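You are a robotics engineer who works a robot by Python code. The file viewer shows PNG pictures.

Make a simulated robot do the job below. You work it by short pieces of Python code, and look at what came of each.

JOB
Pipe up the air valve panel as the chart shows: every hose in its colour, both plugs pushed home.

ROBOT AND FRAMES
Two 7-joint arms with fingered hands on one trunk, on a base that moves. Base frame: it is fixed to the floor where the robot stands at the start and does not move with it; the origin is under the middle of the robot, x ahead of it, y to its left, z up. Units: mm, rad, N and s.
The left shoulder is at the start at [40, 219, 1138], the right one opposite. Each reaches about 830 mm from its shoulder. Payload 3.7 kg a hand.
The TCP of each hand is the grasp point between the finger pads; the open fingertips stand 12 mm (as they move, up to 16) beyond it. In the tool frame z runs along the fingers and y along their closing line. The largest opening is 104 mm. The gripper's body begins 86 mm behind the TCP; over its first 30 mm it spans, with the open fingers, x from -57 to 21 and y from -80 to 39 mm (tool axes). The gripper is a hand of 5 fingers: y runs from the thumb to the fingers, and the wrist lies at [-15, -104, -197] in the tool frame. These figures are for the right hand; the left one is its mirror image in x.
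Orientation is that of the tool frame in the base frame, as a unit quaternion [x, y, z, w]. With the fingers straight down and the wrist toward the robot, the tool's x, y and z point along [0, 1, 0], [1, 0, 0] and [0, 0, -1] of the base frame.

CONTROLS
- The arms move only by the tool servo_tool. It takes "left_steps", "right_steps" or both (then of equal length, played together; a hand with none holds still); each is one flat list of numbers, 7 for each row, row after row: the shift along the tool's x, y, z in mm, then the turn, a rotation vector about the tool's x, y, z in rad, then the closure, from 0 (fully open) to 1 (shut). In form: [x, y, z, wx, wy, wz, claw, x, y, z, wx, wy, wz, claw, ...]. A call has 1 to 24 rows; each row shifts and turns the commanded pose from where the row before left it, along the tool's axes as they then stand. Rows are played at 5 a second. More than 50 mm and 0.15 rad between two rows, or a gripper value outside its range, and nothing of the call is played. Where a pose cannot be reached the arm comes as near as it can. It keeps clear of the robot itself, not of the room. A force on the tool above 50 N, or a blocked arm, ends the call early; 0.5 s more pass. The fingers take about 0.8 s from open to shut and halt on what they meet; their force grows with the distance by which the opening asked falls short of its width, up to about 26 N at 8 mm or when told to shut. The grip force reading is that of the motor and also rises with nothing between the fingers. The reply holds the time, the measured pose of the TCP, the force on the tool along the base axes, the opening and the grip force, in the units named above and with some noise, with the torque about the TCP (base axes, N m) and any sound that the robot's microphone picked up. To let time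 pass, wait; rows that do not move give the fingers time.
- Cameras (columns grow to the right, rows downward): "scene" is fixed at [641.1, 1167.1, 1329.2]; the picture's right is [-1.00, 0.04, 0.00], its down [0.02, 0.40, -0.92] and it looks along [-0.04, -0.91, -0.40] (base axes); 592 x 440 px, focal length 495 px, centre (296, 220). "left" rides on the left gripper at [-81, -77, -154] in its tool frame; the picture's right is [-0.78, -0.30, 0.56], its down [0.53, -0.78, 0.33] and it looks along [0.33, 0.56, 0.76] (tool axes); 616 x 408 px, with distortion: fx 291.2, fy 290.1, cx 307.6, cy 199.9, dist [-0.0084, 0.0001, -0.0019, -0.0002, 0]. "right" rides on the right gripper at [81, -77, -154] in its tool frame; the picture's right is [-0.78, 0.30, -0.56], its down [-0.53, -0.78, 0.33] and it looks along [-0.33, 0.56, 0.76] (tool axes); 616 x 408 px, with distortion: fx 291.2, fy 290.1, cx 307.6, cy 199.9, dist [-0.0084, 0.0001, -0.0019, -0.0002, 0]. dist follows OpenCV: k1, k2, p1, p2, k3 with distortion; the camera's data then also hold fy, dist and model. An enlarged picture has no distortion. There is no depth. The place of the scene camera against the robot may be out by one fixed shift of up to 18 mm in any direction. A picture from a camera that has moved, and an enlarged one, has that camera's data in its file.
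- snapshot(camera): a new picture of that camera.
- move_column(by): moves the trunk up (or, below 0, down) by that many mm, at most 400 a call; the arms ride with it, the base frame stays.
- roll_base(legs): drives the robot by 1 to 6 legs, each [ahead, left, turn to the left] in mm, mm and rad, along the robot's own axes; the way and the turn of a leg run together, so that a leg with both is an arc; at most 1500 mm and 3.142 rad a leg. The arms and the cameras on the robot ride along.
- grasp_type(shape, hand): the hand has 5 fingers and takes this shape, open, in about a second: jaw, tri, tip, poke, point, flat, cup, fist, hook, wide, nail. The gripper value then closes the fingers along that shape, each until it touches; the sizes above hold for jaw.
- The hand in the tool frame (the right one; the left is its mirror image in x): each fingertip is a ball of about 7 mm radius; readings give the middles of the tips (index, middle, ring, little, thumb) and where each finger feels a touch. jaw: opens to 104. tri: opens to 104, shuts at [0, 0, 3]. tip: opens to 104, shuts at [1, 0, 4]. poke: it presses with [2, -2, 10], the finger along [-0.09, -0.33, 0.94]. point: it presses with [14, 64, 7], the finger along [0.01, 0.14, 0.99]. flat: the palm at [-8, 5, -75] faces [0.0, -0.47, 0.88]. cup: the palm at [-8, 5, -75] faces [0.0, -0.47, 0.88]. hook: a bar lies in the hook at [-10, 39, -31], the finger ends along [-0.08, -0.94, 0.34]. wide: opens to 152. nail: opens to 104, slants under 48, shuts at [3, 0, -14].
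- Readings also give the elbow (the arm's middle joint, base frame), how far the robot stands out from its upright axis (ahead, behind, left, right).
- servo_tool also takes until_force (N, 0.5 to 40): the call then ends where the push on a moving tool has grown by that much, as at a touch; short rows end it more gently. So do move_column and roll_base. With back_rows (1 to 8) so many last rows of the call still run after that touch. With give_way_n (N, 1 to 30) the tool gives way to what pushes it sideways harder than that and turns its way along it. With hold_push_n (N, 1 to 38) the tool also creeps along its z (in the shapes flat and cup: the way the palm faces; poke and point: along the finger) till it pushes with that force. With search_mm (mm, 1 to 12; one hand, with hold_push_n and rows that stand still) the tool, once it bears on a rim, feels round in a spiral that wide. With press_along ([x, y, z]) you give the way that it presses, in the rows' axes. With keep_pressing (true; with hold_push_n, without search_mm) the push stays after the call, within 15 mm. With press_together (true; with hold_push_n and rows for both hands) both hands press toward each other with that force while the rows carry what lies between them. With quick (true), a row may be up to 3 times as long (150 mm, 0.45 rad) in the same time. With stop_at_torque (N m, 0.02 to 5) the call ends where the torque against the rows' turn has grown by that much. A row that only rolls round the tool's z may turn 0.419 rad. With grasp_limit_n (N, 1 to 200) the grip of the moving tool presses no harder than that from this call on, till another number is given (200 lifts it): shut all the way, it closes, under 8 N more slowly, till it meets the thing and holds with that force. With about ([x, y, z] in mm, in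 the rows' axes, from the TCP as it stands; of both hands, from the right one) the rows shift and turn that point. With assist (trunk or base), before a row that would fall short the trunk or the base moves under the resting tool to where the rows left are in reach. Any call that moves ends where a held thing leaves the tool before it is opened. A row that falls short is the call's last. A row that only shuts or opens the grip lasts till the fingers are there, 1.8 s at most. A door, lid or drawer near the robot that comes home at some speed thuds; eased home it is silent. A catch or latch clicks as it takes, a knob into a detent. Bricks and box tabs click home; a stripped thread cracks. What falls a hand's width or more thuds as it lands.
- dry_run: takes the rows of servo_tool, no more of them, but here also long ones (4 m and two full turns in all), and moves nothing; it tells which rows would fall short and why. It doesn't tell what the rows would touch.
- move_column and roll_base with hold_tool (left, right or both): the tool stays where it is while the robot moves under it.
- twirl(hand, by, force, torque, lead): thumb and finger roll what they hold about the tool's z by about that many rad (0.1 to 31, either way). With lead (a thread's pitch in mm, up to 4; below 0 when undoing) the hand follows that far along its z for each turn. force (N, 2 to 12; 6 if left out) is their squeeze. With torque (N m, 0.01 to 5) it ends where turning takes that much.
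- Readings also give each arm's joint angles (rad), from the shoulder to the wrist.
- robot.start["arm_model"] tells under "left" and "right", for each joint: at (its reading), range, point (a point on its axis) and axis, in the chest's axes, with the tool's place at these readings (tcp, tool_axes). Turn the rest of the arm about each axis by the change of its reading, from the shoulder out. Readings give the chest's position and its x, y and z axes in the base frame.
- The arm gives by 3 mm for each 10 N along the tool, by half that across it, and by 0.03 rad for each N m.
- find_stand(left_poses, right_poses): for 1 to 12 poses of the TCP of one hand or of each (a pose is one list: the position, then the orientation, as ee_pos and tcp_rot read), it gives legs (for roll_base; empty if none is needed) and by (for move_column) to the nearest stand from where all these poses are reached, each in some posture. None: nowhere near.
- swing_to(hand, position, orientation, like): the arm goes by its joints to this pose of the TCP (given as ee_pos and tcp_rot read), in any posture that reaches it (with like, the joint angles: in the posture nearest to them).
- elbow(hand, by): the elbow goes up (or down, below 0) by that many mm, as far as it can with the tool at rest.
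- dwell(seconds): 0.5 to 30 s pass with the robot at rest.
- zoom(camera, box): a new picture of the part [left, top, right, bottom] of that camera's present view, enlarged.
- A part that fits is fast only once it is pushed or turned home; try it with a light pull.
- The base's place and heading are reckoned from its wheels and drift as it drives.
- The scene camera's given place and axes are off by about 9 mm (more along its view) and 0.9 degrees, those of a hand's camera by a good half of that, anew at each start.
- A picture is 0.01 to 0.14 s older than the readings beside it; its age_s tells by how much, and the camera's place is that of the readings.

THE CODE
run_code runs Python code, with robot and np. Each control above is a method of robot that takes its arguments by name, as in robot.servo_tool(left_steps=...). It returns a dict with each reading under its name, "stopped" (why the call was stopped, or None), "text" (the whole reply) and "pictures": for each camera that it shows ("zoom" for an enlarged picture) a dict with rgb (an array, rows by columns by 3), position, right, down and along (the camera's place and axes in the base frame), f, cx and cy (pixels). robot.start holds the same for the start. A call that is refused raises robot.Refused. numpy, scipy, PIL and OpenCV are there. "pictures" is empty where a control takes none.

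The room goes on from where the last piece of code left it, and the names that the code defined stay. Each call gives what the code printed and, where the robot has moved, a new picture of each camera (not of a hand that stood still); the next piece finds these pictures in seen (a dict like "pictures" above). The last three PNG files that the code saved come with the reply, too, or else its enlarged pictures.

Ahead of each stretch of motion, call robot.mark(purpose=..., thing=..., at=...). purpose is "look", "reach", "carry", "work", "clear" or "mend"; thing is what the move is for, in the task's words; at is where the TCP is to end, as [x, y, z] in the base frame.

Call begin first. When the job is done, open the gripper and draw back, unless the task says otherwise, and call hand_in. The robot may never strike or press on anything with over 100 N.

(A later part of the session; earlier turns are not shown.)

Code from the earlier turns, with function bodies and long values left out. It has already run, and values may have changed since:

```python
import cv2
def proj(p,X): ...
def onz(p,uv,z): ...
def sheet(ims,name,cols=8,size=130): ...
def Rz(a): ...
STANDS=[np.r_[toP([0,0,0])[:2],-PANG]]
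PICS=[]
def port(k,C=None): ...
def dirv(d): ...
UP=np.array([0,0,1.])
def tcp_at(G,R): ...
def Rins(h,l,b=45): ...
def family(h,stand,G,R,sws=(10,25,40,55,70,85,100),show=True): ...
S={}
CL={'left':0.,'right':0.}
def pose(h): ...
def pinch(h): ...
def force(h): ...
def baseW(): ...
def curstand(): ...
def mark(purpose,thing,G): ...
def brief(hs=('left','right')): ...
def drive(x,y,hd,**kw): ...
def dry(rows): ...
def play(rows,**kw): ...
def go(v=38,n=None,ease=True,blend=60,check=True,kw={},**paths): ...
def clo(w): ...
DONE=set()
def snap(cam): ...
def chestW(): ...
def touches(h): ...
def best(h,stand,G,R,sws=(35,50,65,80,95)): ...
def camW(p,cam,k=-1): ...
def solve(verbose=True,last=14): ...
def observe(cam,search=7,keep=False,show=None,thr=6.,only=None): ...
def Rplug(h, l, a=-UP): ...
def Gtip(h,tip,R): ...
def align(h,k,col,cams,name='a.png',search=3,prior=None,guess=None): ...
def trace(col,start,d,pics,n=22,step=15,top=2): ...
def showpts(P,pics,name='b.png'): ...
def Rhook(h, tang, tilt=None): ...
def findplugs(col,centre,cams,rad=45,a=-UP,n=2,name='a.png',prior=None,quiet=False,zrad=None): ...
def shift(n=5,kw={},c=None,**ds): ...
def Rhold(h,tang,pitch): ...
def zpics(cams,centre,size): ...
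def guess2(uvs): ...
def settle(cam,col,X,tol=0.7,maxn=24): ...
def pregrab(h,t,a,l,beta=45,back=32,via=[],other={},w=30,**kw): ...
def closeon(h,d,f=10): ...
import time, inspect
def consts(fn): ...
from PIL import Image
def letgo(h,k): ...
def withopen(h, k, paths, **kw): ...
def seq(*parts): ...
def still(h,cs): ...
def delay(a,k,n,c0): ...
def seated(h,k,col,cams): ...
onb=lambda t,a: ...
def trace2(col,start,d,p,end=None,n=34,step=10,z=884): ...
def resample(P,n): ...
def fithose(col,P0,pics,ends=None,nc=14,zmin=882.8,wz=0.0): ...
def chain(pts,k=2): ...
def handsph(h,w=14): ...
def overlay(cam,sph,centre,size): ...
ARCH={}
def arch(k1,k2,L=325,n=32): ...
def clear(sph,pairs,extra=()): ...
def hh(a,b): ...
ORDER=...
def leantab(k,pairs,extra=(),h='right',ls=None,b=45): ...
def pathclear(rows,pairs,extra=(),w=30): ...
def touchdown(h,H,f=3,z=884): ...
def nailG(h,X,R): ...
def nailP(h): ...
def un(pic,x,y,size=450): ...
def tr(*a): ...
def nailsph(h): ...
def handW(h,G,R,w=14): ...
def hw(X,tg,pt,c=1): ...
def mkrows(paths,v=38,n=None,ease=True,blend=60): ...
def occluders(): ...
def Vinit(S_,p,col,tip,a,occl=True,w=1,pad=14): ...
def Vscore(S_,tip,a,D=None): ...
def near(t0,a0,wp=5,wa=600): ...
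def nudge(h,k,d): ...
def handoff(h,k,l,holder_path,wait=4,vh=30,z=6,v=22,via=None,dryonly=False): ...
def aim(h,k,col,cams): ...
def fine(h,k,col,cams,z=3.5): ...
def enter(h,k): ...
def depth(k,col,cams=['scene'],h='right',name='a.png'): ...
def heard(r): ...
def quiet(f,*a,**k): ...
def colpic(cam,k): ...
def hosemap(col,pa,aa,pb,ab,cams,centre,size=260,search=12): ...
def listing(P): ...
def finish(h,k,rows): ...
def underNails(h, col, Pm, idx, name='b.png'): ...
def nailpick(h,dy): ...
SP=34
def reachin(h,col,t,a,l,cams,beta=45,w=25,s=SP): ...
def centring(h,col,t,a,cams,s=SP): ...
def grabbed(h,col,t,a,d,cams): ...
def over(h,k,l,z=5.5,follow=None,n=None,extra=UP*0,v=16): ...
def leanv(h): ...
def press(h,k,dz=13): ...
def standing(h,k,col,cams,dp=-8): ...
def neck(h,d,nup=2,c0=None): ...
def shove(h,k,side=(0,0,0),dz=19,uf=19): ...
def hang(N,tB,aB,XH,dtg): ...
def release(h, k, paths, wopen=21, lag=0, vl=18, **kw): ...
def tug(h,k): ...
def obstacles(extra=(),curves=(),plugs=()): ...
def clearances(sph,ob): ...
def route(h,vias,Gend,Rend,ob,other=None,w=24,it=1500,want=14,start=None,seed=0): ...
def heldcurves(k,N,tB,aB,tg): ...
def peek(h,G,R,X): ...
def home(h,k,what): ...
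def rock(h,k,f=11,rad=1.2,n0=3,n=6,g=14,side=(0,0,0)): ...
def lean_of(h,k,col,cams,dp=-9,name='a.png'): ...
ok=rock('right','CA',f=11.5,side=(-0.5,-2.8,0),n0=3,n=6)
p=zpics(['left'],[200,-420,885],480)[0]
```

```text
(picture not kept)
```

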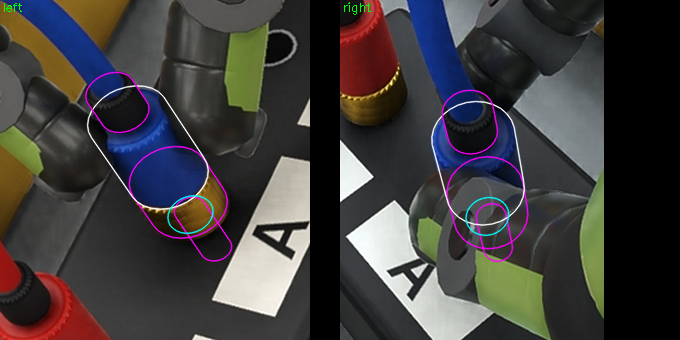

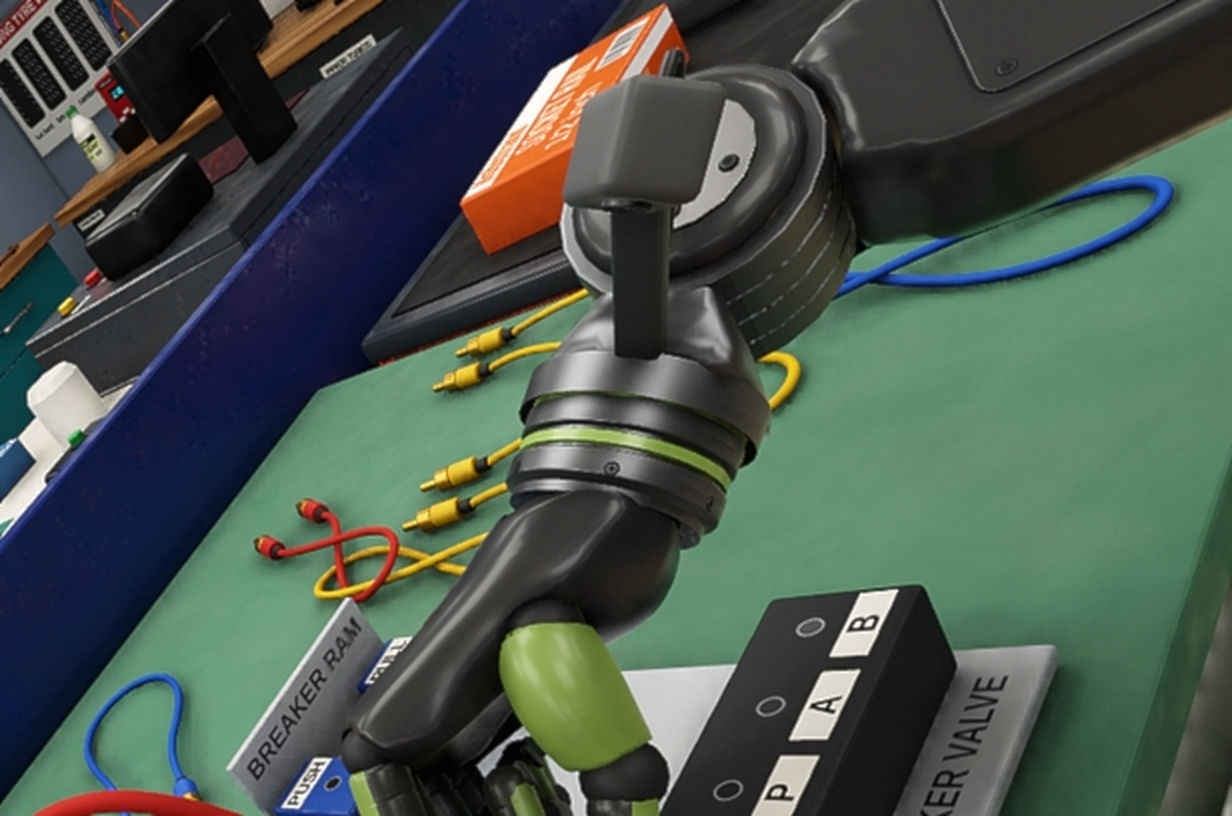

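```python
def tug(h,k,f=1.6):
    R=pose(h)[1]; rows=np.zeros((6,7)); rows[:,6]=1; rows[:2,:3]=R.T@UP*max(force(h)[2],0)*0.55/2
    r=play({h:rows},hold_push_n=f,press_along=[float(x) for x in R.T@UP]); print('pull',r['stopped'],(pinch(h)-port(k)).round(1),force(h).round(1),heard(r)); return force(h)[2]
mark('work','push blue plug in clamp valve A home',port('CA')+UP*19)
rock('right','CA',f=11,side=(0,1.2,0),n0=6,n=0)
dp,a=lean_of('right','CA','blue',['left','right'],-12.5)
def standsearch(items,xs=(-400,-430,-460),ys=range(-620,201,40),hs=(-60,-45,-30,-15,0,15),zs=(40,),top=6,ref=None,need=0.3):
    out=[]; b=baseW() if ref is None else ref
    for x in xs:
        for y in ys:
            for hd in hs:
                for z in zs:
                    ms=[]
                    for h,G,R in items:
                        sh=np.array([x,y,1138+z])+Rz(np.radians(hd))@np.array([40,219 if h=='left' else -219,0]); w=tcp_at(G,R)+R@np.array([15 if h=='left' else -15,-104,-197])
                        if not 250<np.linalg.norm(w-sh)<598: ms=None; break
                    if ms is None: continue
                    for h,G,R in items:
                        m=best(h,(x,y,hd,z),G,R,(40,65,90))[0]; ms.append(m)
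                        if m<need: break
                    if min(ms)>=need: out.append((round(np.hypot(x-b[0],y-b[1])+5*abs(hd-b[2])+1.5*(x+460)-150*min(ms)),x,y,hd,z,ms))
    out.sort(); [print('  ',o) for o in out[:top]]; return out
```

```text
rock None [ 0.8 -0.8 18.5] [0.5 1.  9.4] [] w 12.3 right_touch: [[2.0, 6.8, 2.5], -, -, -, [2.6, -5.9, 2.1]]
left ports 7 offset [-0.04  0.81] spread [0.08 0.12]
right ports 4 offset [ 0.09 -0.09] spread [0.65 0.62]
[] tip-port [  0.09  -0.46 -12.86] a [-0.04 -0.02 -1.  ] scores [259, 162]
at 582 s; pictures: scene, right, z.png, a.png
```

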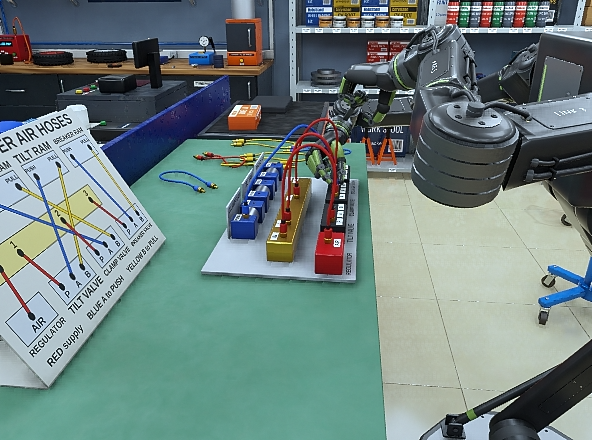

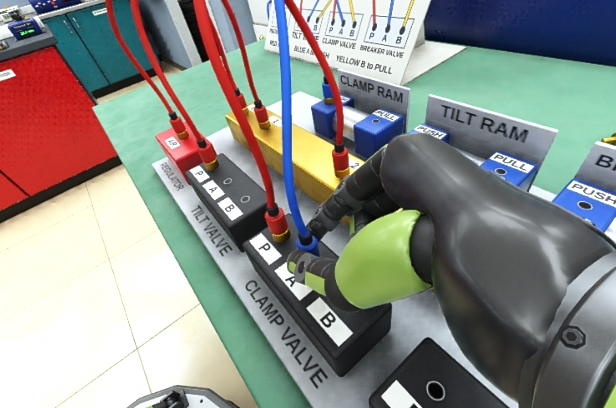

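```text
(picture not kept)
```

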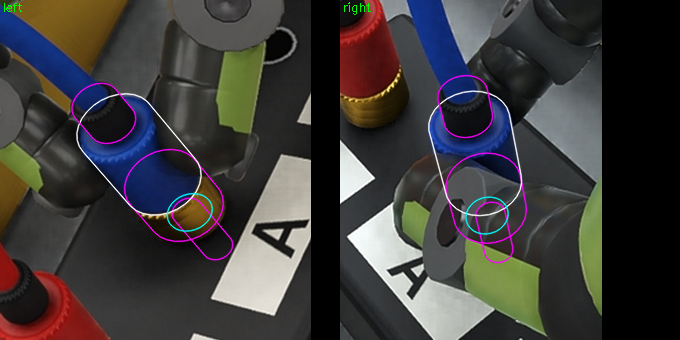

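```python
t0=time.time()
for nm,H,tg in [('yel2 X',(108,-420,885),132),('yel2 X2',(101,-408,885),112),('yel2 Y',(128,-357,885),8),('yel1',(255,-300,888),10),('blue3',(0,-455,885),-15)]:
    print(nm); o=standsearch([('left',)+hw(H,tg,0)[:2]],xs=(-430,-470),ys=range(-700,0,50),top=3,ref=(-470,0,0),zs=(20,))
print(time.time()-t0)
```

```text
yel2 X
   (334, -470, -400, 0, 20, [0.34])
   (381, -470, -450, 0, 20, [0.36])
   (430, -470, -500, 0, 20, [0.37])
yel2 X2
   (198, -470, -50, -45, 20, [0.41])
   (226, -470, -150, -30, 20, [0.39])
   (250, -470, -250, -15, 20, [0.4])
yel2 Y
   (106, -470, -50, -30, 20, [0.53])
   (107, -470, -50, -45, 20, [1.02])
   (122, -470, -100, -30, 20, [0.75])
yel1
   (203, -470, -50, -60, 20, [0.88])
   (216, -470, -100, -45, 20, [0.63])
   (216, -430, -50, -45, 20, [0.79])
blue3
   (148, -470, -50, -45, 20, [0.75])
   (164, -470, -100, -30, 20, [0.47])
   (170, -470, -100, -45, 20, [0.93])
5.599461793899536
at 582 s; pictures: none, as the robot has not moved
```

```python
sW=camW(snap('scene'),'scene'); print('jack',[onz(sW,uv,30).round() for uv in [(543,320),(549,283),(585,300)]] if True else None)
G0=pinch('right'); R0=pose('right')[1]; GP=np.array([-115,-95,1050.]); RP=Rins('right',275)
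print(best('right',curstand(),GP,RP))
def release(h,k,paths,wopen=21,lag=0,vl=18,**kw):
    # unload and open, then the inserting hand follows its path; the other starts lag rows later
    f=force(h)[2]; R=pose(h)[1]; pre=still(h,([1] if f>3 else [])+[clo(wopen-4),clo(wopen)])[h]
    if f>3: pre[0,:3]=R.T@UP*f*0.62
    c0=CL[h]; CL[h]=clo(wopen); a=mkrows({h:paths[h]},**kw)[h]; CL[h]=c0; o={h:np.r_[pre,a]}
    for g in paths:
        if g!=h: b=mkrows({g:paths[g]},v=vl,ease=4.5 if CL[g]==1 else True)[g]; n=max(len(o[h]),len(b)+lag); o={h:delay(o[h],0,n,1),g:delay(b,lag,n,CL[g])}
    tx=dry(o); prs=[p for p in ORDER if all(x in DONE or x==k for x in p)]; print(len(o[h]),tx,pathclear(o,prs,extra=[k],w=22))
    return o if tx.startswith('every') else None
rows=release('right','CA',{'right':[(G0+dirv(300)*34+UP*28,R0,clo(26)),(GP,RP,clo(32))]},v=36)
mark('clear','blue plug in clamp valve A',GP)
r=finish('right','CA',rows)
p=zpics(['left','scene'],[200,-420,885],400); sheet([(c,q['rgb']) for c,q in zip('ls',p)],'b.png',2,600)
```

```text
jack [array([-891., -887.,   30.]), array([-1022., -1217.,    30.]), array([-1138., -1076.,    30.])]
(0.27, 50)
12 every row is in reach {'right': [('plug', ((1, 'CA'), 0)), ('hose', ((7, 'CA'), 0)), ('panel', (16, 0))]}
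right joints allow a turn about the tool's z of: [3.142, -0.698]
right G [-115.4  -92.5 1049.3] F [-0.2 -0.1  0.3] w 31.5 gf 0.0 elb [-468. -357. 1268.] q [ 0.65  1.89 -0.86  2.26  2.43 -0.46  0.09]
at 586 s; pictures: scene, right, b.png
```

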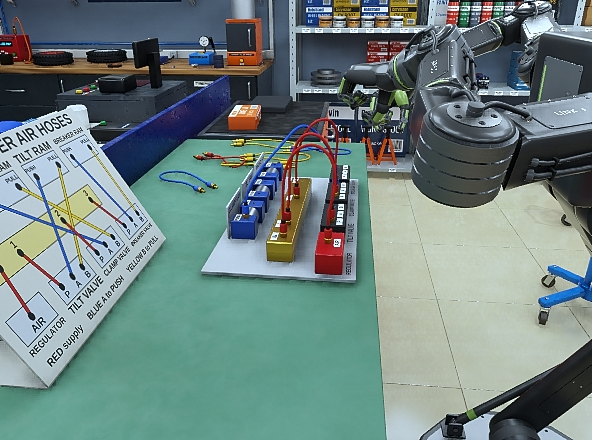

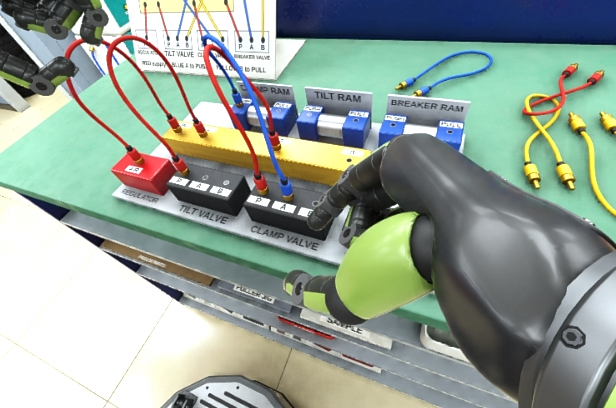

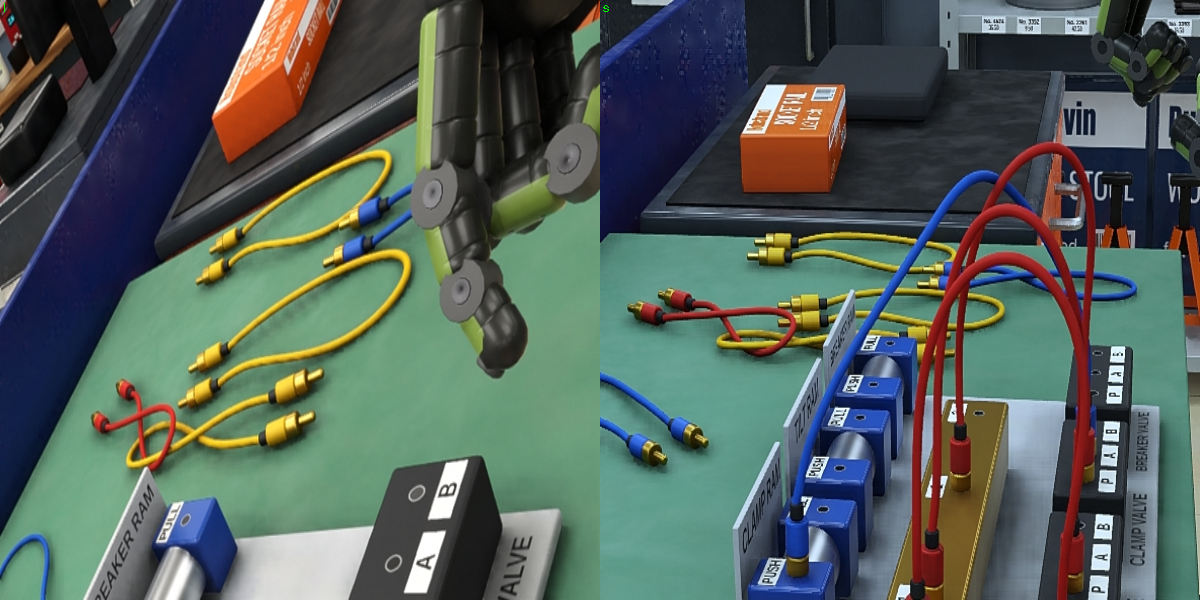

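```python
def plan_view(pics,lo,hi,res=2.0,z=884,name='b.png',marks=()):
    xs=np.arange(hi[0],lo[0],-1/res); ys=np.arange(hi[1],lo[1],-1/res); X=np.stack(np.broadcast_arrays(xs[:,None],ys[None,:],z),-1).astype(float); out=np.zeros(X.shape,np.uint8); bestd=np.full(X.shape[:2],1e9)
    for p in pics:
        uv=proj(p,X.reshape(-1,3)).reshape(X.shape[:2]+(2,)).astype(np.float32); H_,W_=p['rgb'].shape[:2]; d=np.maximum(np.abs(uv[...,0]/W_-.5),np.abs(uv[...,1]/H_-.5)); m=(d<.5)&(d<bestd)&((X-p['position'])@p['along']>0)
        out[m]=cv2.remap(np.ascontiguousarray(p['rgb']),uv[...,0],uv[...,1],cv2.INTER_CUBIC)[m]; bestd[m]=d[m]
    for x in range(int(np.ceil(lo[0]/50))*50,int(hi[0]),50): i=int((hi[0]-x)*res); out[i,::4]=255; cv2.putText(out,str(x),(2,i-2),0,.4,(255,255,255),1)
    for y in range(int(np.ceil(lo[1]/50))*50,int(hi[1]),50): j=int((hi[1]-y)*res); out[::4,j]=255; cv2.putText(out,str(y),(j+2,11),0,.4,(255,255,255),1)
    for P in marks:
        for q in np.atleast_2d(P): cv2.circle(out,(int((hi[1]-q[1])*res),int((hi[0]-q[0])*res)),2,(255,0,255),-1)
    if name: Image.fromarray(out).save(name)
    return out
pl=[zpics(['left'],[x,y,885],220)[0] for x in (60,200,340) for y in (-330,-480)]
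pr=[zpics(['right'],[x,y,885],200)[0] for x,y in ((420,-160),(360,-300),(230,-320),(400,-380))]
a_=plan_view(pl,(-60,-590),(470,-250),1.6,name=None); b_=plan_view(pr,(-20,-420),(510,-60),1.6,name=None); Image.fromarray(np.hstack([b_,a_])).save('b.png')
```

```text
at 586 s; pictures: b.png
```

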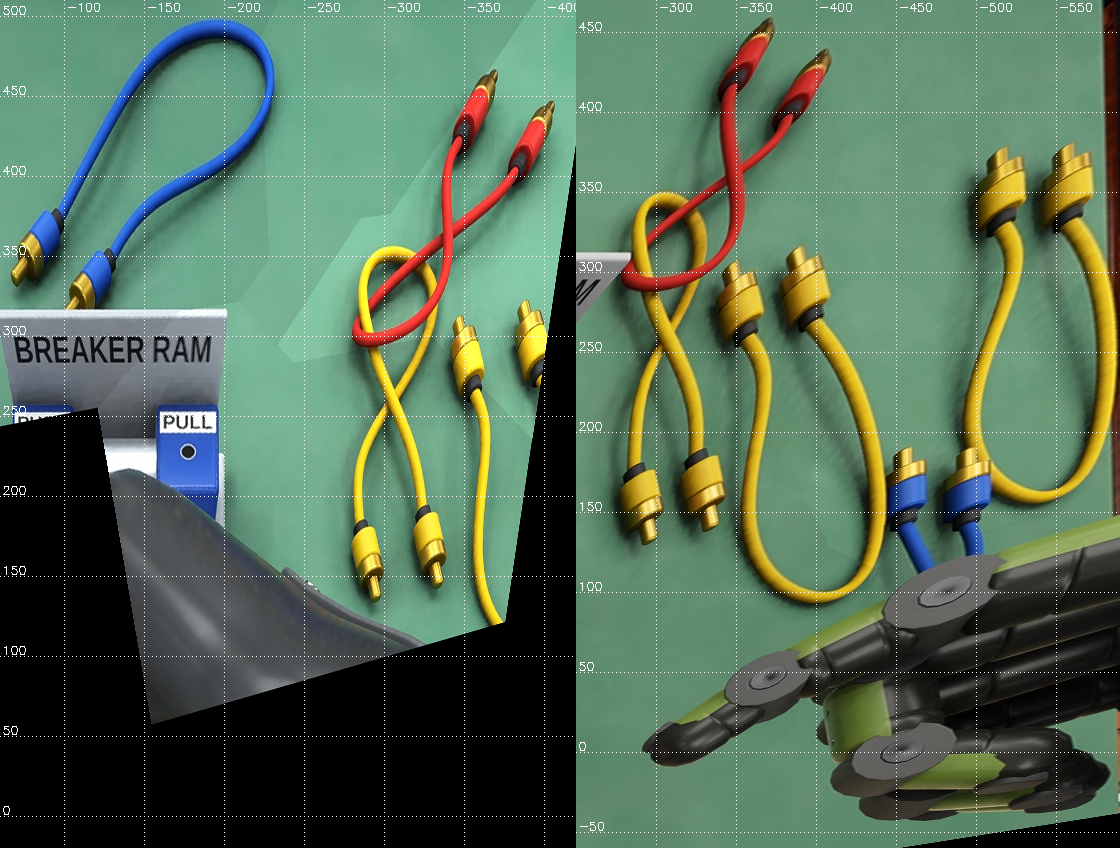

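```python
pz=zpics(['left'],[190,-400,885],260)
P0=np.array([(265,-398),(240,-418),(200,-435),(150,-439),(115,-431),(100,-418),(96,-402),(101,-380),(120,-363),(150,-357),(200,-363),(235,-367),(260,-360)],float); P0=np.c_[P0,np.full(len(P0),884.)]
YEL2=fithose('yellow',P0,pz,(P0[0]+UP*3,P0[-1]+UP*3),nc=16,wz=0.05); listing(YEL2); showpts(YEL2,pz)
for H,tg in [((110,-428,885),132),((110,-428,885),142)]:
    print(tg); o=standsearch([('left',)+hw(H,tg,0)[:2]],xs=(-470,),ys=range(-600,0,50),hs=(-45,-30,-15,0,15),top=5,ref=(-470,-60,0),zs=(0,40),need=0.2)
print('fit'); o=standsearch([('right',port('Cpull')+UP*70,Rins('right',248)),('right',port('CB')+UP*20,Rins('right',305)),('left',)+hw(port('Cpull')+[10,20,280],128,16)[:2]],xs=(-470,),ys=range(-200,201,50),hs=(-15,0,15,30),top=6,ref=(-470,-300,0),zs=(45,),need=0.25)
```

```text
length 387
0:(265,-398,886)227 1:(257,-406,884)224 2:(248,-414,883)218 3:(239,-421,883)211 4:(228,-426,883)205 5:(217,-431,883)199 6:(206,-434,883)195 7:(195,-436,883)192 8:(183,-439,883)190 9:(172,-440,883)186 10:(160,-441,883)182 11:(148,-441,883)177 12:(136,-440,883)170 13:(125,-437,883)160 14:(115,-432,883)147 15:(106,-424,883)130 16:(100,-414,883)110 17:(98,-403,883)91 18:(99,-391,883)73 19:(105,-381,883)56 20:(112,-372,883)41 21:(122,-366,883)27 22:(133,-362,883)15 23:(145,-360,883)5 24:(156,-359,883)359 25:(168,-360,883)355 26:(180,-362,883)351 27:(191,-364,883)348 28:(203,-366,883)350 29:(214,-368,883)356 30:(226,-368,883)3 31:(238,-367,883)10 32:(249,-364,884)17 33:(260,-360,886)20
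132
   (230, -470, -200, -30, 40, [0.3])
   (240, -470, -200, -30, 0, [0.23])
   (252, -470, -300, -15, 40, [0.32])
   (261, -470, -300, -15, 0, [0.26])
   (267, -470, -150, -45, 40, [0.22])
142
   (261, -470, -300, -15, 40, [0.26])
   (268, -470, -300, -15, 0, [0.21])
   (289, -470, -400, 0, 0, [0.24])
   (292, -470, -400, 0, 40, [0.22])
   (316, -470, -350, -15, 40, [0.23])
fit
   (108, -470, -200, 15, 45, [0.35, 0.79, 0.59])
   (130, -470, -150, 15, 45, [0.53, 0.71, 0.53])
   (140, -470, -100, 0, 45, [0.3, 0.91, 0.31])
   (196, -470, -50, 0, 45, [0.47, 0.87, 0.26])
   (197, -470, -100, 15, 45, [0.67, 0.65, 0.42])
   (268, -470, -50, 15, 45, [0.78, 0.62, 0.28])
at 586 s; pictures: b.png
```

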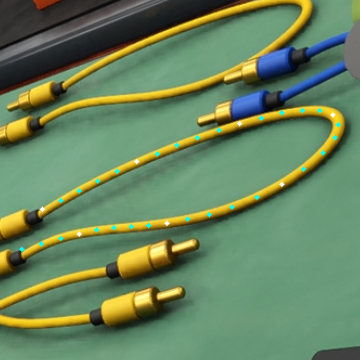

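```python
H=np.array([110,-428.5,884]); mark('reach','yellow hose for clamp B to clamp ram PULL',H)
r=drive(-470,-225,-27); brief()
for c in ('left','right'): observe(c,12,True)
solve(verbose=True)
```

```text
base [-475.11 -221.69  -29.28]
left G [-123.  -471.2 1119. ] F [0.  0.  0.3] w 19.9 gf 0.1 elb [ -19.  -48. 1177.] q [ 1.5   0.56 -1.27  2.26  0.74 -1.16  1.06]
right G [-293.6 -620.  1050.6] F [-0.4 -0.9  0.3] w 31.5 gf 0.0 elb [-730. -683. 1268.] q [ 0.65  1.89 -0.85  2.26  2.42 -0.47  0.1 ]
left no ports
right ports 4 offset [ 2.21 -2.32] spread [0.77 1.49]
left [ 6.71 -3.68  3.94 -0.47 -0.78 -0.16] +- [0.49 0.44 0.53]
right [-3.54  4.   -0.19 -0.27 -0.56 -0.16] +- [0.34 0.36 0.51]
scene [10.36  4.67  9.93  0.07  1.    0.1 ] +- [1.63 0.61 1.47]
scale 0.9888 zp 930.6 +- 0.4 stand [-493.24 -192.13    9.97] cost 52.2
(72, 'left', 7, 0.4, array([-0.3 , -0.14, -0.4 ,  0.43, -0.11, -0.76]))
(73, 'right', 4, 0.6, array([-0.04,  0.91, -0.79, -0.2 ,  0.05,  2.51]))
(74, 'right', 4, 0.3, array([ 0.  , -0.  , -0.18,  0.31, -0.42, -0.01]))
at 590 s; pictures: scene, right, left, z.png
```

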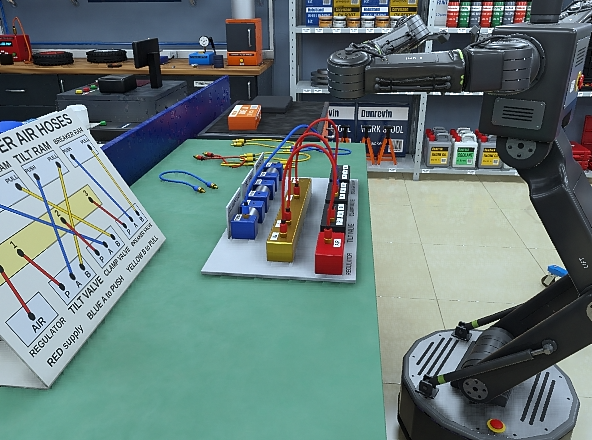

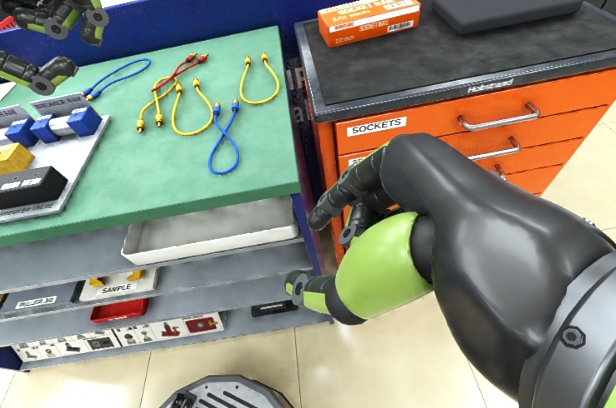

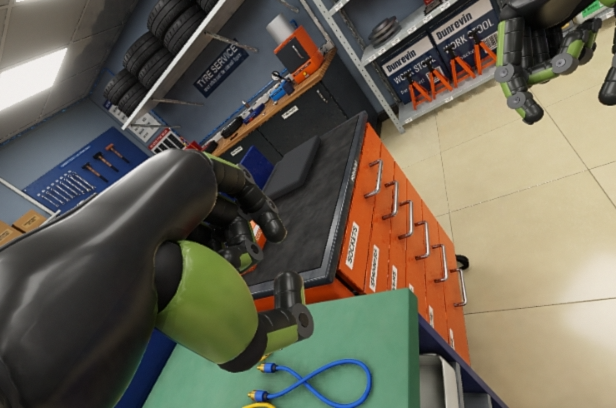

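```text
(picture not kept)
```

```python
pz=zpics(['right'],[190,-400,885],260)
YEL2=fithose('yellow',YEL2,pz,None,nc=16,wz=0.05) if False else YEL2
showpts(YEL2,pz)
H=np.array([110,-428,884.]); Rn=Rhold('left',135,0)
o=family('left',curstand(),*hw(H,135,0)[:2],sws=(40,55,70,85,100,115),show=False)
cp,cR=chestW()
for x in o: print(x[0],x[1],round(x[3],2),(cR@x[5][3]+cp).round())
paths={'left':[hw(H+[-40,-10,120],115,5,clo(17)),hw(H+UP*24,135,0,clo(17))]}; rows=mkrows(paths,v=38); print(len(rows['left']),dry(rows))
```

```text
40 True 0.14 [-111. -229. 1053.]
55 True 0.16 [ -95. -221. 1072.]
70 True 0.21 [ -82. -217. 1094.]
85 True 0.27 [ -74. -218. 1119.]
100 True 0.36 [ -72. -223. 1144.]
115 True 0.35 [ -74. -232. 1168.]
20 every row is in reach
at 590 s; pictures: scene, b.png
```

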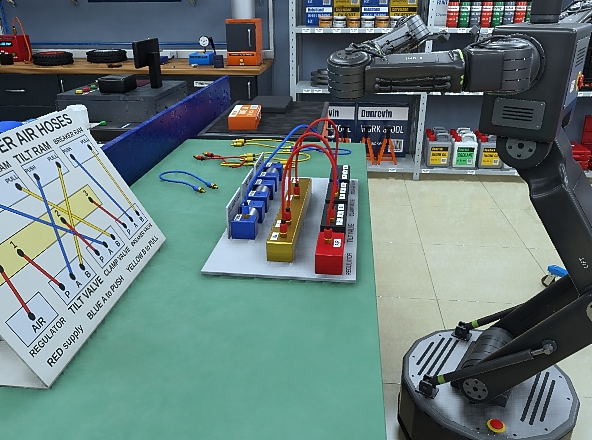

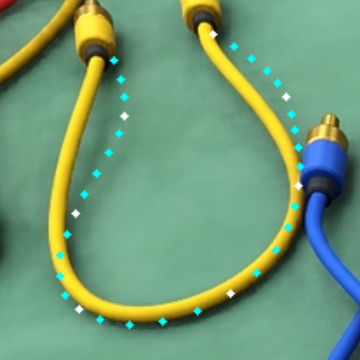

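```python
pz=zpics(['right','scene'],[190,-400,885],260)
P0=trace2('yellow',[262,-396],dirv(205),pz[0],end=np.array([257,-356]),n=44); 
YEL2=fithose('yellow',P0,pz,None,nc=16,wz=0.02); listing(YEL2); showpts(YEL2,pz)
```

```text
length 362
0:(255,-399,890)201 1:(245,-403,891)203 2:(235,-408,892)207 3:(225,-413,891)209 4:(216,-418,891)209 5:(206,-424,890)208 6:(196,-429,889)206 7:(187,-433,888)203 8:(176,-437,887)198 9:(166,-440,885)192 10:(155,-441,884)185 11:(144,-442,883)178 12:(133,-441,883)169 13:(123,-437,883)156 14:(113,-432,883)141 15:(106,-424,884)123 16:(102,-414,883)104 17:(101,-403,883)85 18:(104,-392,883)69 19:(109,-383,883)54 20:(116,-375,883)41 21:(125,-368,883)31 22:(135,-364,883)23 23:(145,-360,883)18 24:(156,-357,883)15 25:(167,-354,883)13 26:(177,-352,883)10 27:(188,-350,882)8 28:(199,-349,882)4 29:(210,-349,882)359 30:(221,-350,883)355 31:(232,-351,884)352 32:(242,-353,886)350 33:(253,-355,888)349
at 590 s; pictures: b.png
```

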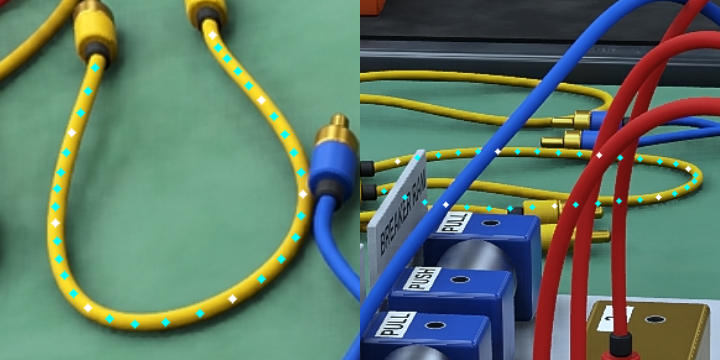

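```python
H=np.array([110,-428.5,884.]); mark('reach','yellow hose for clamp B to clamp ram PULL',H)
go(left=[hw(H+[-40,-10,120],115,5,clo(17)),hw(H+UP*24,135,0,clo(17))],v=38)
o=underNails('left','yellow',YEL2,15)
```

```text
left joints allow a turn about the tool's z of: [2.967, -0.175]
left G [ 110.  -430.3  889.4] F [-0.7  0.5 -0.4] w 16.7 gf 0.1 elb [ -72. -213. 1125.] q [ 1.38  0.   -1.55  0.82  0.85 -1.78  2.07]
nail [ 112.1 -432.5  906.9] offsets (along, across, width) [(-16, 3.1, 6.6), (-8, 0.5, 6.3), (0, -0.6, 6.0), (8, -0.4, 6.6)]
at 594 s; pictures: scene, left, b.png
```

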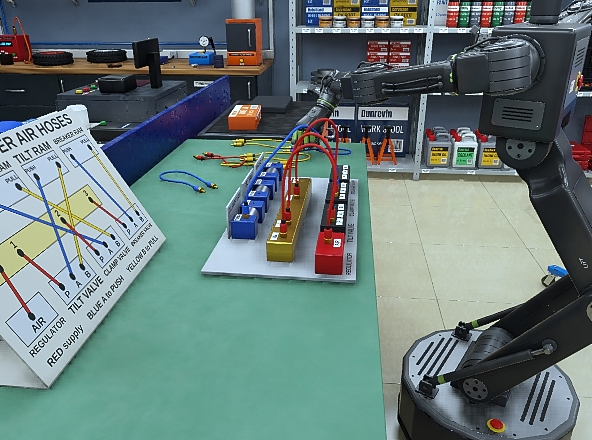

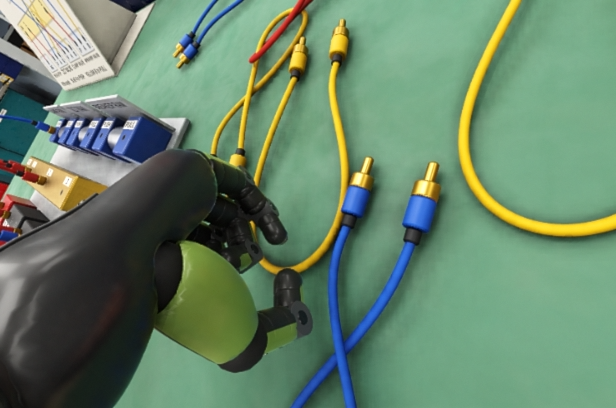

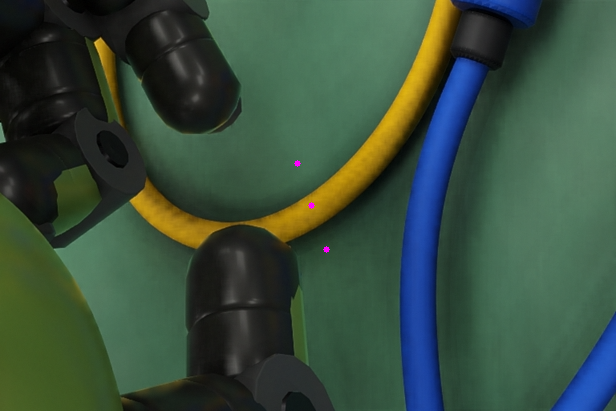

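```python
def nailpick(h,dy,zmax=889.5):
    R=pose(h)[1]; N=nailP(h); d=R[:,1]*[1,1,0]*dy+UP*(893-N[2]); rows=np.zeros((7,7)); rows[:3,:3]=R.T@d/3; rows[3:,:3]=R.T@(-UP*2.6); rows[:,6]=CL[h]
    r=play({h:rows},until_force=3); print('down',bool(r['stopped']),nailP(h).round(1),force(h).round(1),touches(h)[-1])
    if nailP(h)[2]>zmax: return False
    r=play(still(h,[1,1,1,1]),grasp_limit_n=5,hold_push_n=3); brief([h]); print(touches(h)); return True
if nailpick('left',0.3):
    N=nailP('left'); XL=np.array([150,-385,1010.]); mark('carry','yellow hose for clamp B to clamp ram PULL',XL)
    go(left=[hw(N+[3,3,40],135,0),hw(XL,120,3)],v=22)
    p=zpics(['left','right'],[190,-385,940],240); sheet([(c,q['rgb']) for c,q in zip('lr',p)],'b.png',2,450)
```

```text
down True [ 113.1 -430.5  886.1] [-0.6  0.3  1.5] left_touch: [[-7.0, 13.3, -6.7], -, -, -, -]
left joints allow a turn about the tool's z of: [2.967, -0.175]
left G [ 110.5 -427.3  870.4] F [-0.1  0.4  2.7] w 0.2 gf 4.3 elb [ -76. -215. 1121.] q [ 1.35 -0.01 -1.58  0.78  0.85 -1.73  2.08]
['left_fingertips: [[-4.7, 4.8, -12.9], [7.5, -4.3, -54.0], [24.1, -7.3, -62.6], [36.0, -6.9, -67.7], [-3.4, -9.6, -15.5]]', 'left_touch: [[-7.5, 7.3, -5.4], -, -, -, -]']
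left joints allow a turn about the tool's z of: [2.618, -0.698]
left G [ 151.1 -381.1  990.1] F [-0.3  0.1  0.6] w 0.2 gf 5.4 elb [ -30. -137. 1186.] q [ 1.55  0.28 -1.55  1.18  0.88 -1.79  1.84]
at 601 s; pictures: scene, left, b.png
```

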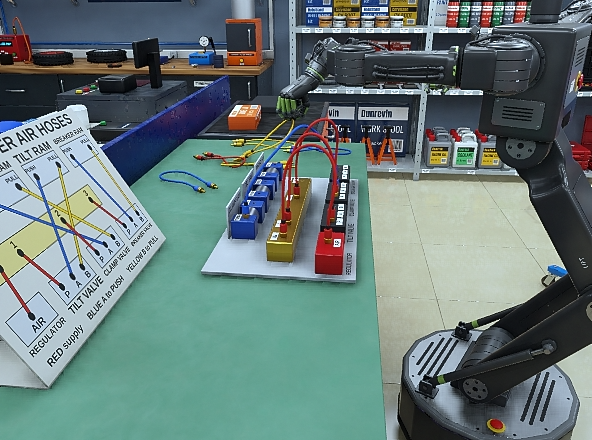

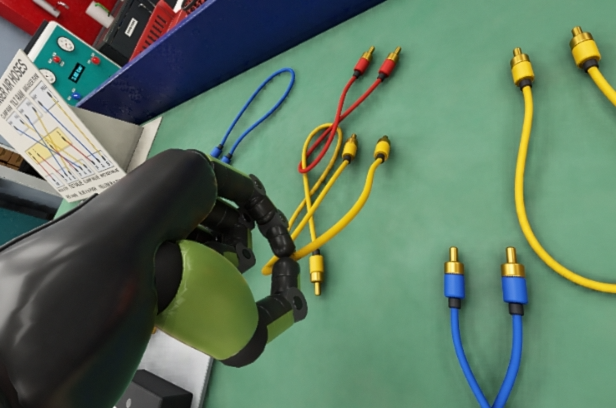

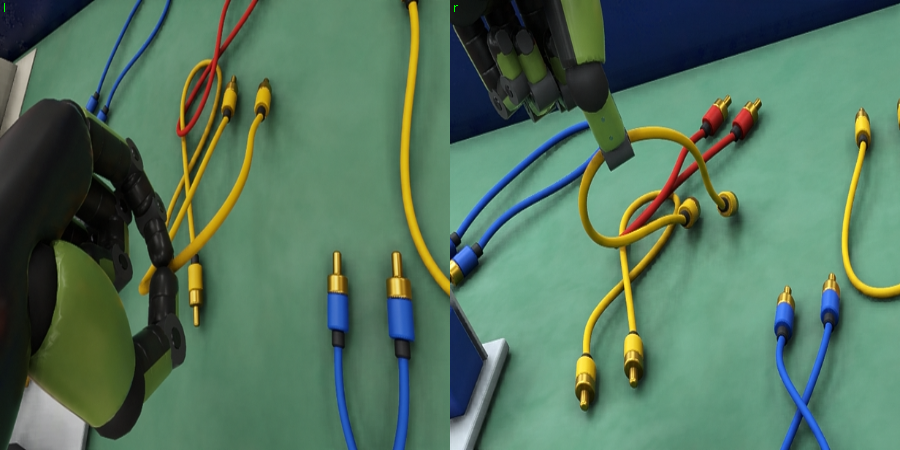

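```python
XL=np.array([172,-412,1222.]); mark('carry','yellow hose for clamp B to clamp ram PULL',XL)
go(left=[hw([180,-395,1090],112,10),hw(XL,103,17)],v=18,ease=4)
p=zpics(['left','right','scene'],XL-UP*130,270); sheet([(c,q['rgb']) for c,q in zip('lrs',p)],'b.png',3,420)
```

```text
left joints allow a turn about the tool's z of: [1.92, -0.524]
left G [ 175.8 -409.3 1205.8] F [ 0.2 -0.2  0.4] w 0.2 gf 5.0 elb [ -55. -152. 1296.] q [ 1.9   0.2  -1.53  1.07  0.85 -1.75  1.4 ]
at 605 s; pictures: scene, left, b.png
```

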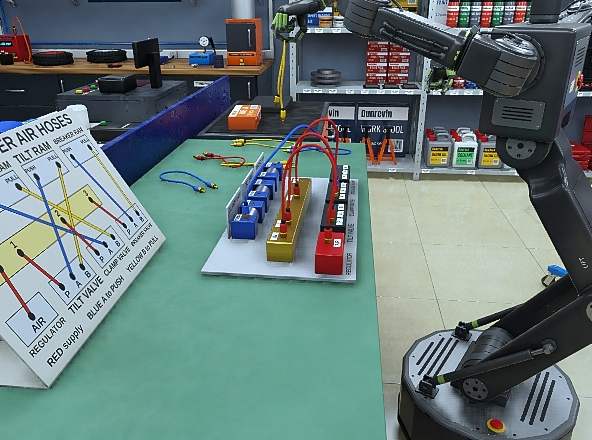

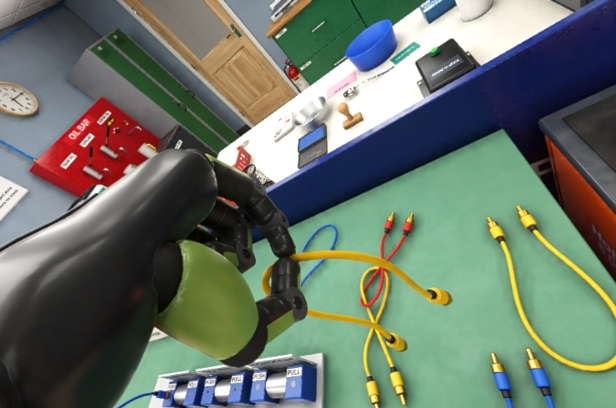

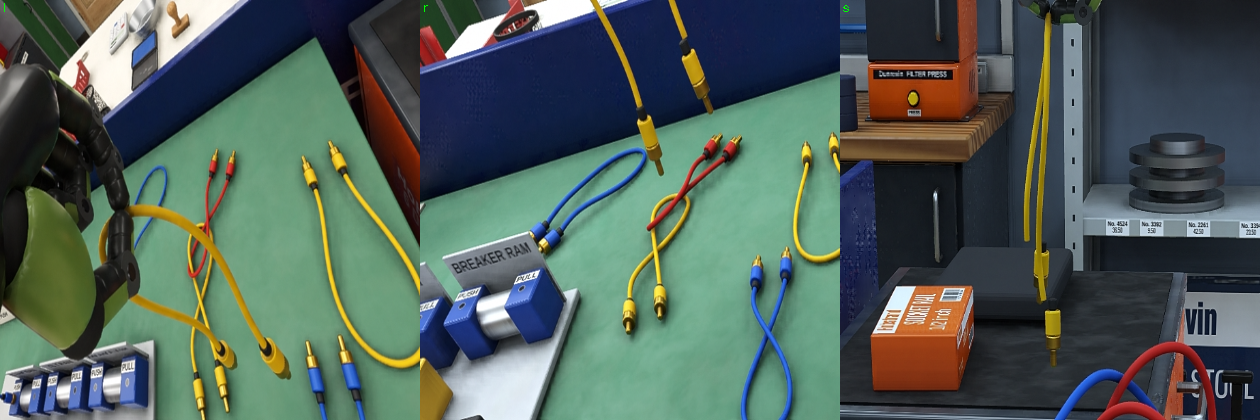

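```python
def afterdrive(X,x,y,hd):
    b=baseW(); return np.array([x,y,0])+Rz(np.radians(hd-b[2]))@(np.array(X)-[b[0],b[1],0])
print(afterdrive(nailP('left'),-470,-110,3),afterdrive(pinch('right'),-470,-110,3))
mark('carry','yellow hose to clamp ram PULL',afterdrive(nailP('left'),-470,-110,3))
r=drive(-470,-110,3,until_force=25); brief()
for c in ('left','right'): observe(c,12,True)
solve(verbose=True); print(baseW(),nailP('left'))
```

```text
[ 178.76   65.43 1222.5 ] [-103.72 -349.55 1050.6 ]
base [-472.31 -113.63    5.44]
left G [ 173.1   89.7 1204.8] F [-0.2 -0.3 -0.2] w 0.2 gf 4.9 elb [-157.  182. 1295.] q [ 1.9   0.2  -1.53  1.07  0.85 -1.75  1.4 ]
right G [ -97.2 -341.1 1049.9] F [ 0.4 -0.  -0.6] w 31.5 gf 0.0 elb [-424. -635. 1271.] q [ 0.65  1.9  -0.85  2.26  2.42 -0.47  0.09]
left ports 2 offset [-4.26 12.  ] spread [0.7 0. ]
right ports 5 offset [-0.17 10.84] spread [1.22 0.61]
left [ 6.84 -3.71  3.97 -0.48 -0.79 -0.17] +- [0.49 0.45 0.52]
right [-3.65  4.17 -0.03 -0.28 -0.58 -0.18] +- [0.35 0.37 0.52]
scene [10.24  4.67 10.07  0.08  0.99  0.09] +- [1.64 0.61 1.46]
scale 0.9886 zp 930.6 +- 0.4 stand [-494.11 -193.27    9.07] cost 59.2
(74, 'right', 4, 0.3, array([-0.03,  0.01, -0.13,  0.26, -0.41, -0.25]))
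(75, 'left', 2, 1.3, array([ 0.26, -0.28,  0.01,  0.46,  0.75,  1.44]))
(76, 'right', 5, 1.7, array([-0.83, -0.22, -0.5 , -0.1 , -1.79,  2.32]))
[-471.96 -115.1     4.54] [ 175.04   72.39 1221.49]
at 612 s; pictures: scene, right, left, z.png
```

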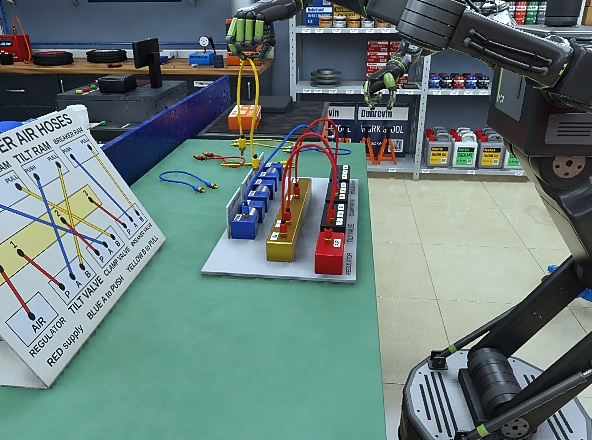

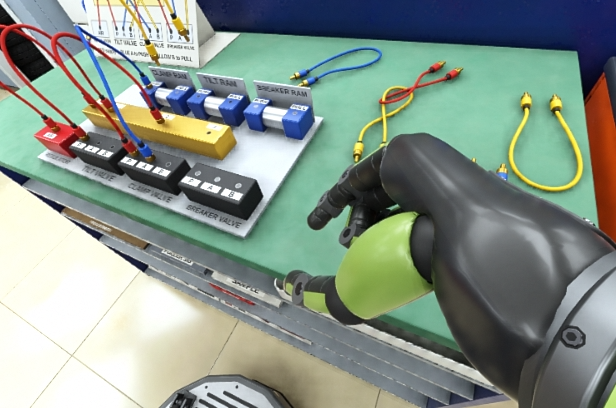

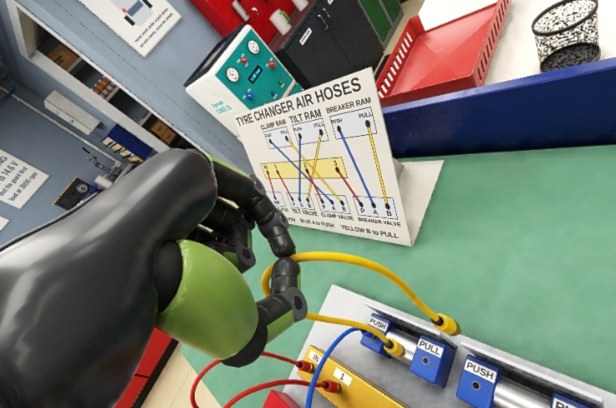

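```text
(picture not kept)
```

```python
PICS.pop(); PICS.pop()
for c in ('left','right'): observe(c,7,True)
solve(verbose=False); print(baseW(),STANDS[-1])
def refit(pr,col,cams,name='b.png',L=None):
    P0=arch(*pr); pics=zpics(cams,P0.mean(0),np.ptp(P0,axis=0).max()*1.1+40)
    P=fithose(col,P0,pics,(P0[0],P0[-1]),nc=10); showpts(P,pics,name); print(pr,'top',P[P[:,2].argmax()].round(),'max shift %.0f'%np.linalg.norm(resample(P0,34)[0]-P,axis=1).max()); return P
Pb=refit(('CA','Cpush'),'blue',['scene','right']); Pr=refit(('CP','M2'),'red',['scene','right'],'c.png')
N=nailP('left'); o=findplugs('yellow',N+[-5,5,-180],['right','scene'],rad=60,zrad=45,n=2,name='a.png')
```

```text
left ports 2 offset [-0.84  0.82] spread [0.25 0.1 ]
right ports 12 offset [0.73 2.25] spread [0.81 0.58]
[-473.05 -110.94    4.  ] [-495.95 -188.9     0.15]
length 384
('CA', 'Cpush') top [  68.   85. 1093.] max shift 23
length 326
('CP', 'M2') top [  26.   62. 1102.] max shift 25
G [ 157.7   85.7 1020.1] tip [156.3  86.8 989.1] a [-0.04  0.03 -1.  ] scores [559, 234] coarse 4.60
G [ 197.2   40.  1048.6] tip [ 199.7   36.4 1017.9] a [ 0.08 -0.12 -0.99] scores [612, 449] coarse 4.40
at 620 s; pictures: b.png, c.png, a.png
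```

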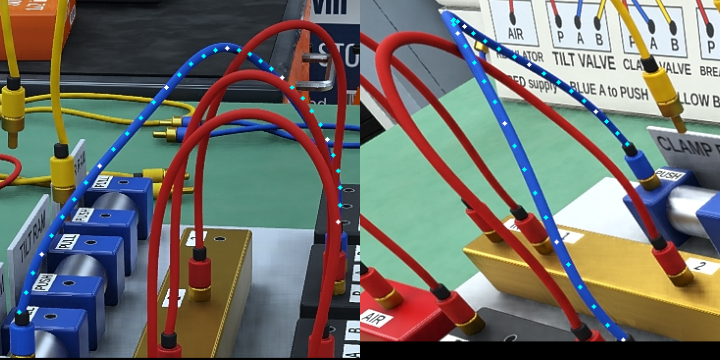

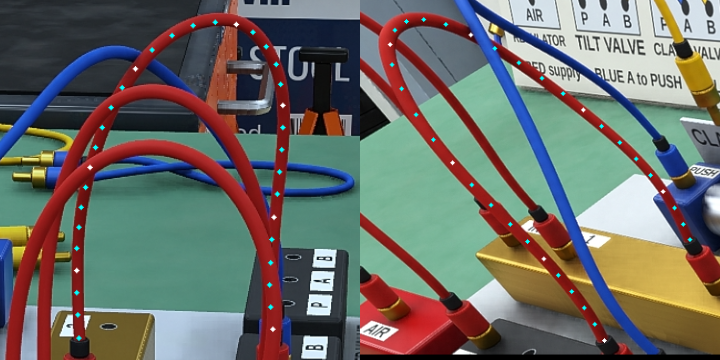

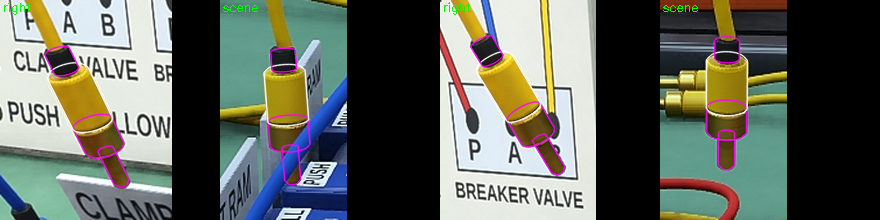

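```python
ARCH['CA','Cpush']=Pb; ARCH['CP','M2']=Pr; done=ORDER[:4]
(tA,aA,_),(tB,aB,_)=o; GA=tA-aA*SP
for l in (235,242,250,258):
    R=Rins('right',l); G=port('Cpull')+UP*21; ob=obstacles(plugs=[(tB,aB)],curves=[[tB-aB*46,tB-aB*90,N-dirv(135)*30-UP*30,N]])
    print(l,clear(handW('right',G,R,18),done),best('right',curstand(),G,R),'at pinch',np.round(clearances(handW('right',GA,R,25),ob)),np.round(clearances(handW('right',GA+dirv(l)*32,R,30),ob)),hh(handW('right',GA,R),handW('left',pinch('left'),pose('left')[1])))
```

```text
235 {'plug': (13, 'M2'), 'hose': (-36, 'CP'), 'panel': 8} (0.25, 80) at pinch [ 4.  8. 64.] [ 4. 26. 71.] 69
242 {'plug': (12, 'M2'), 'hose': (-29, 'CA'), 'panel': 6} (0.31, 80) at pinch [10.  4. 63.] [15. 20. 69.] 64
250 {'plug': (13, 'M2'), 'hose': (-9, 'CA'), 'panel': 4} (0.36, 80) at pinch [ 5.  1. 63.] [21. 12. 66.] 58
258 {'plug': (18, 'M2'), 'hose': (10, 'CP'), 'panel': 2} (0.4, 80) at pinch [-2.  0. 63.] [13.  4. 64.] 52
at 620 s; pictures: none, as the robot has not moved
```

```python
OCC=[]; GW=GA+dirv(240)*34; RW=Rins('right',240)
ob=obstacles(plugs=[(tA,aA),(tB,aB)],curves=[[tB-aB*46,tB-aB*90,N-dirv(135)*30-UP*30,N],[tA-aA*46,tA-aA*100+dirv(135)*8,N+dirv(135)*30-UP*40,N]]); oth=handW('left',pinch('left'),pose('left')[1])[::2]
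path=route('right',[[20,-140,1060,260],[105,10,1040,245]],GW,RW,ob,oth,w=30,it=700)
rows=mkrows({'right':path},v=40); print(len(rows['right']),dry(rows),pathclear(rows,done))
if dry(rows).startswith('every'):
    mark('reach','yellow hose plug for clamp ram PULL',GW); play(rows); brief(['right'])
    observe('right',5,True); solve(verbose=False)
    settle('right','yellow',GA,tol=1.0,maxn=12); o=findplugs('yellow',GA,['right','scene'],rad=18,n=1)
```

```text
route length 484 hose 13 plug 23 panel 70 hands 75
[[11.0, -158.0, 1038.0, 260.0], [106.0, -1.0, 1027.0, 245.0]]
14 every row is in reach {'right': [('plug', ((43, 'M2'), 12)), ('hose', ((13, 'CA'), 13)), ('panel', (70, 13))]}
right joints allow a turn about the tool's z of: [1.571, -2.967]
right G [ 143.    52.6 1022.2] F [ 0.8  1.1 -0.7] w 31.4 gf 0.1 elb [-137. -279. 1050.] q [ 1.06 -0.04 -1.    1.41  0.14 -1.38  1.92]
right ports 2 offset [ 1.64 -2.54] spread [0.09 0.08]
settle [0.6 0.7]
G [ 162.    88.5 1019.8] tip [161.   90.  988.8] a [-0.03  0.05 -1.  ] scores [424, 343] coarse 4.64
at 630 s; pictures: scene, right, z.png, a.png
```

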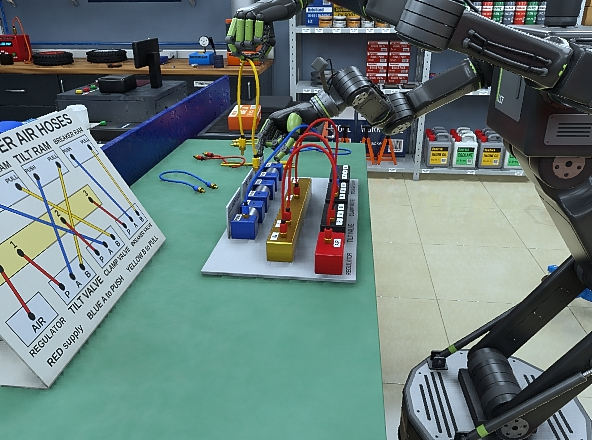

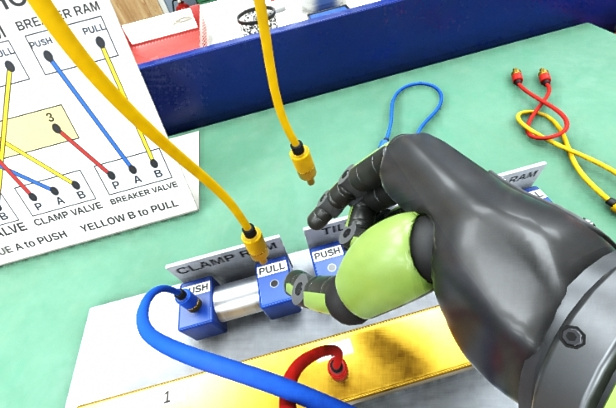

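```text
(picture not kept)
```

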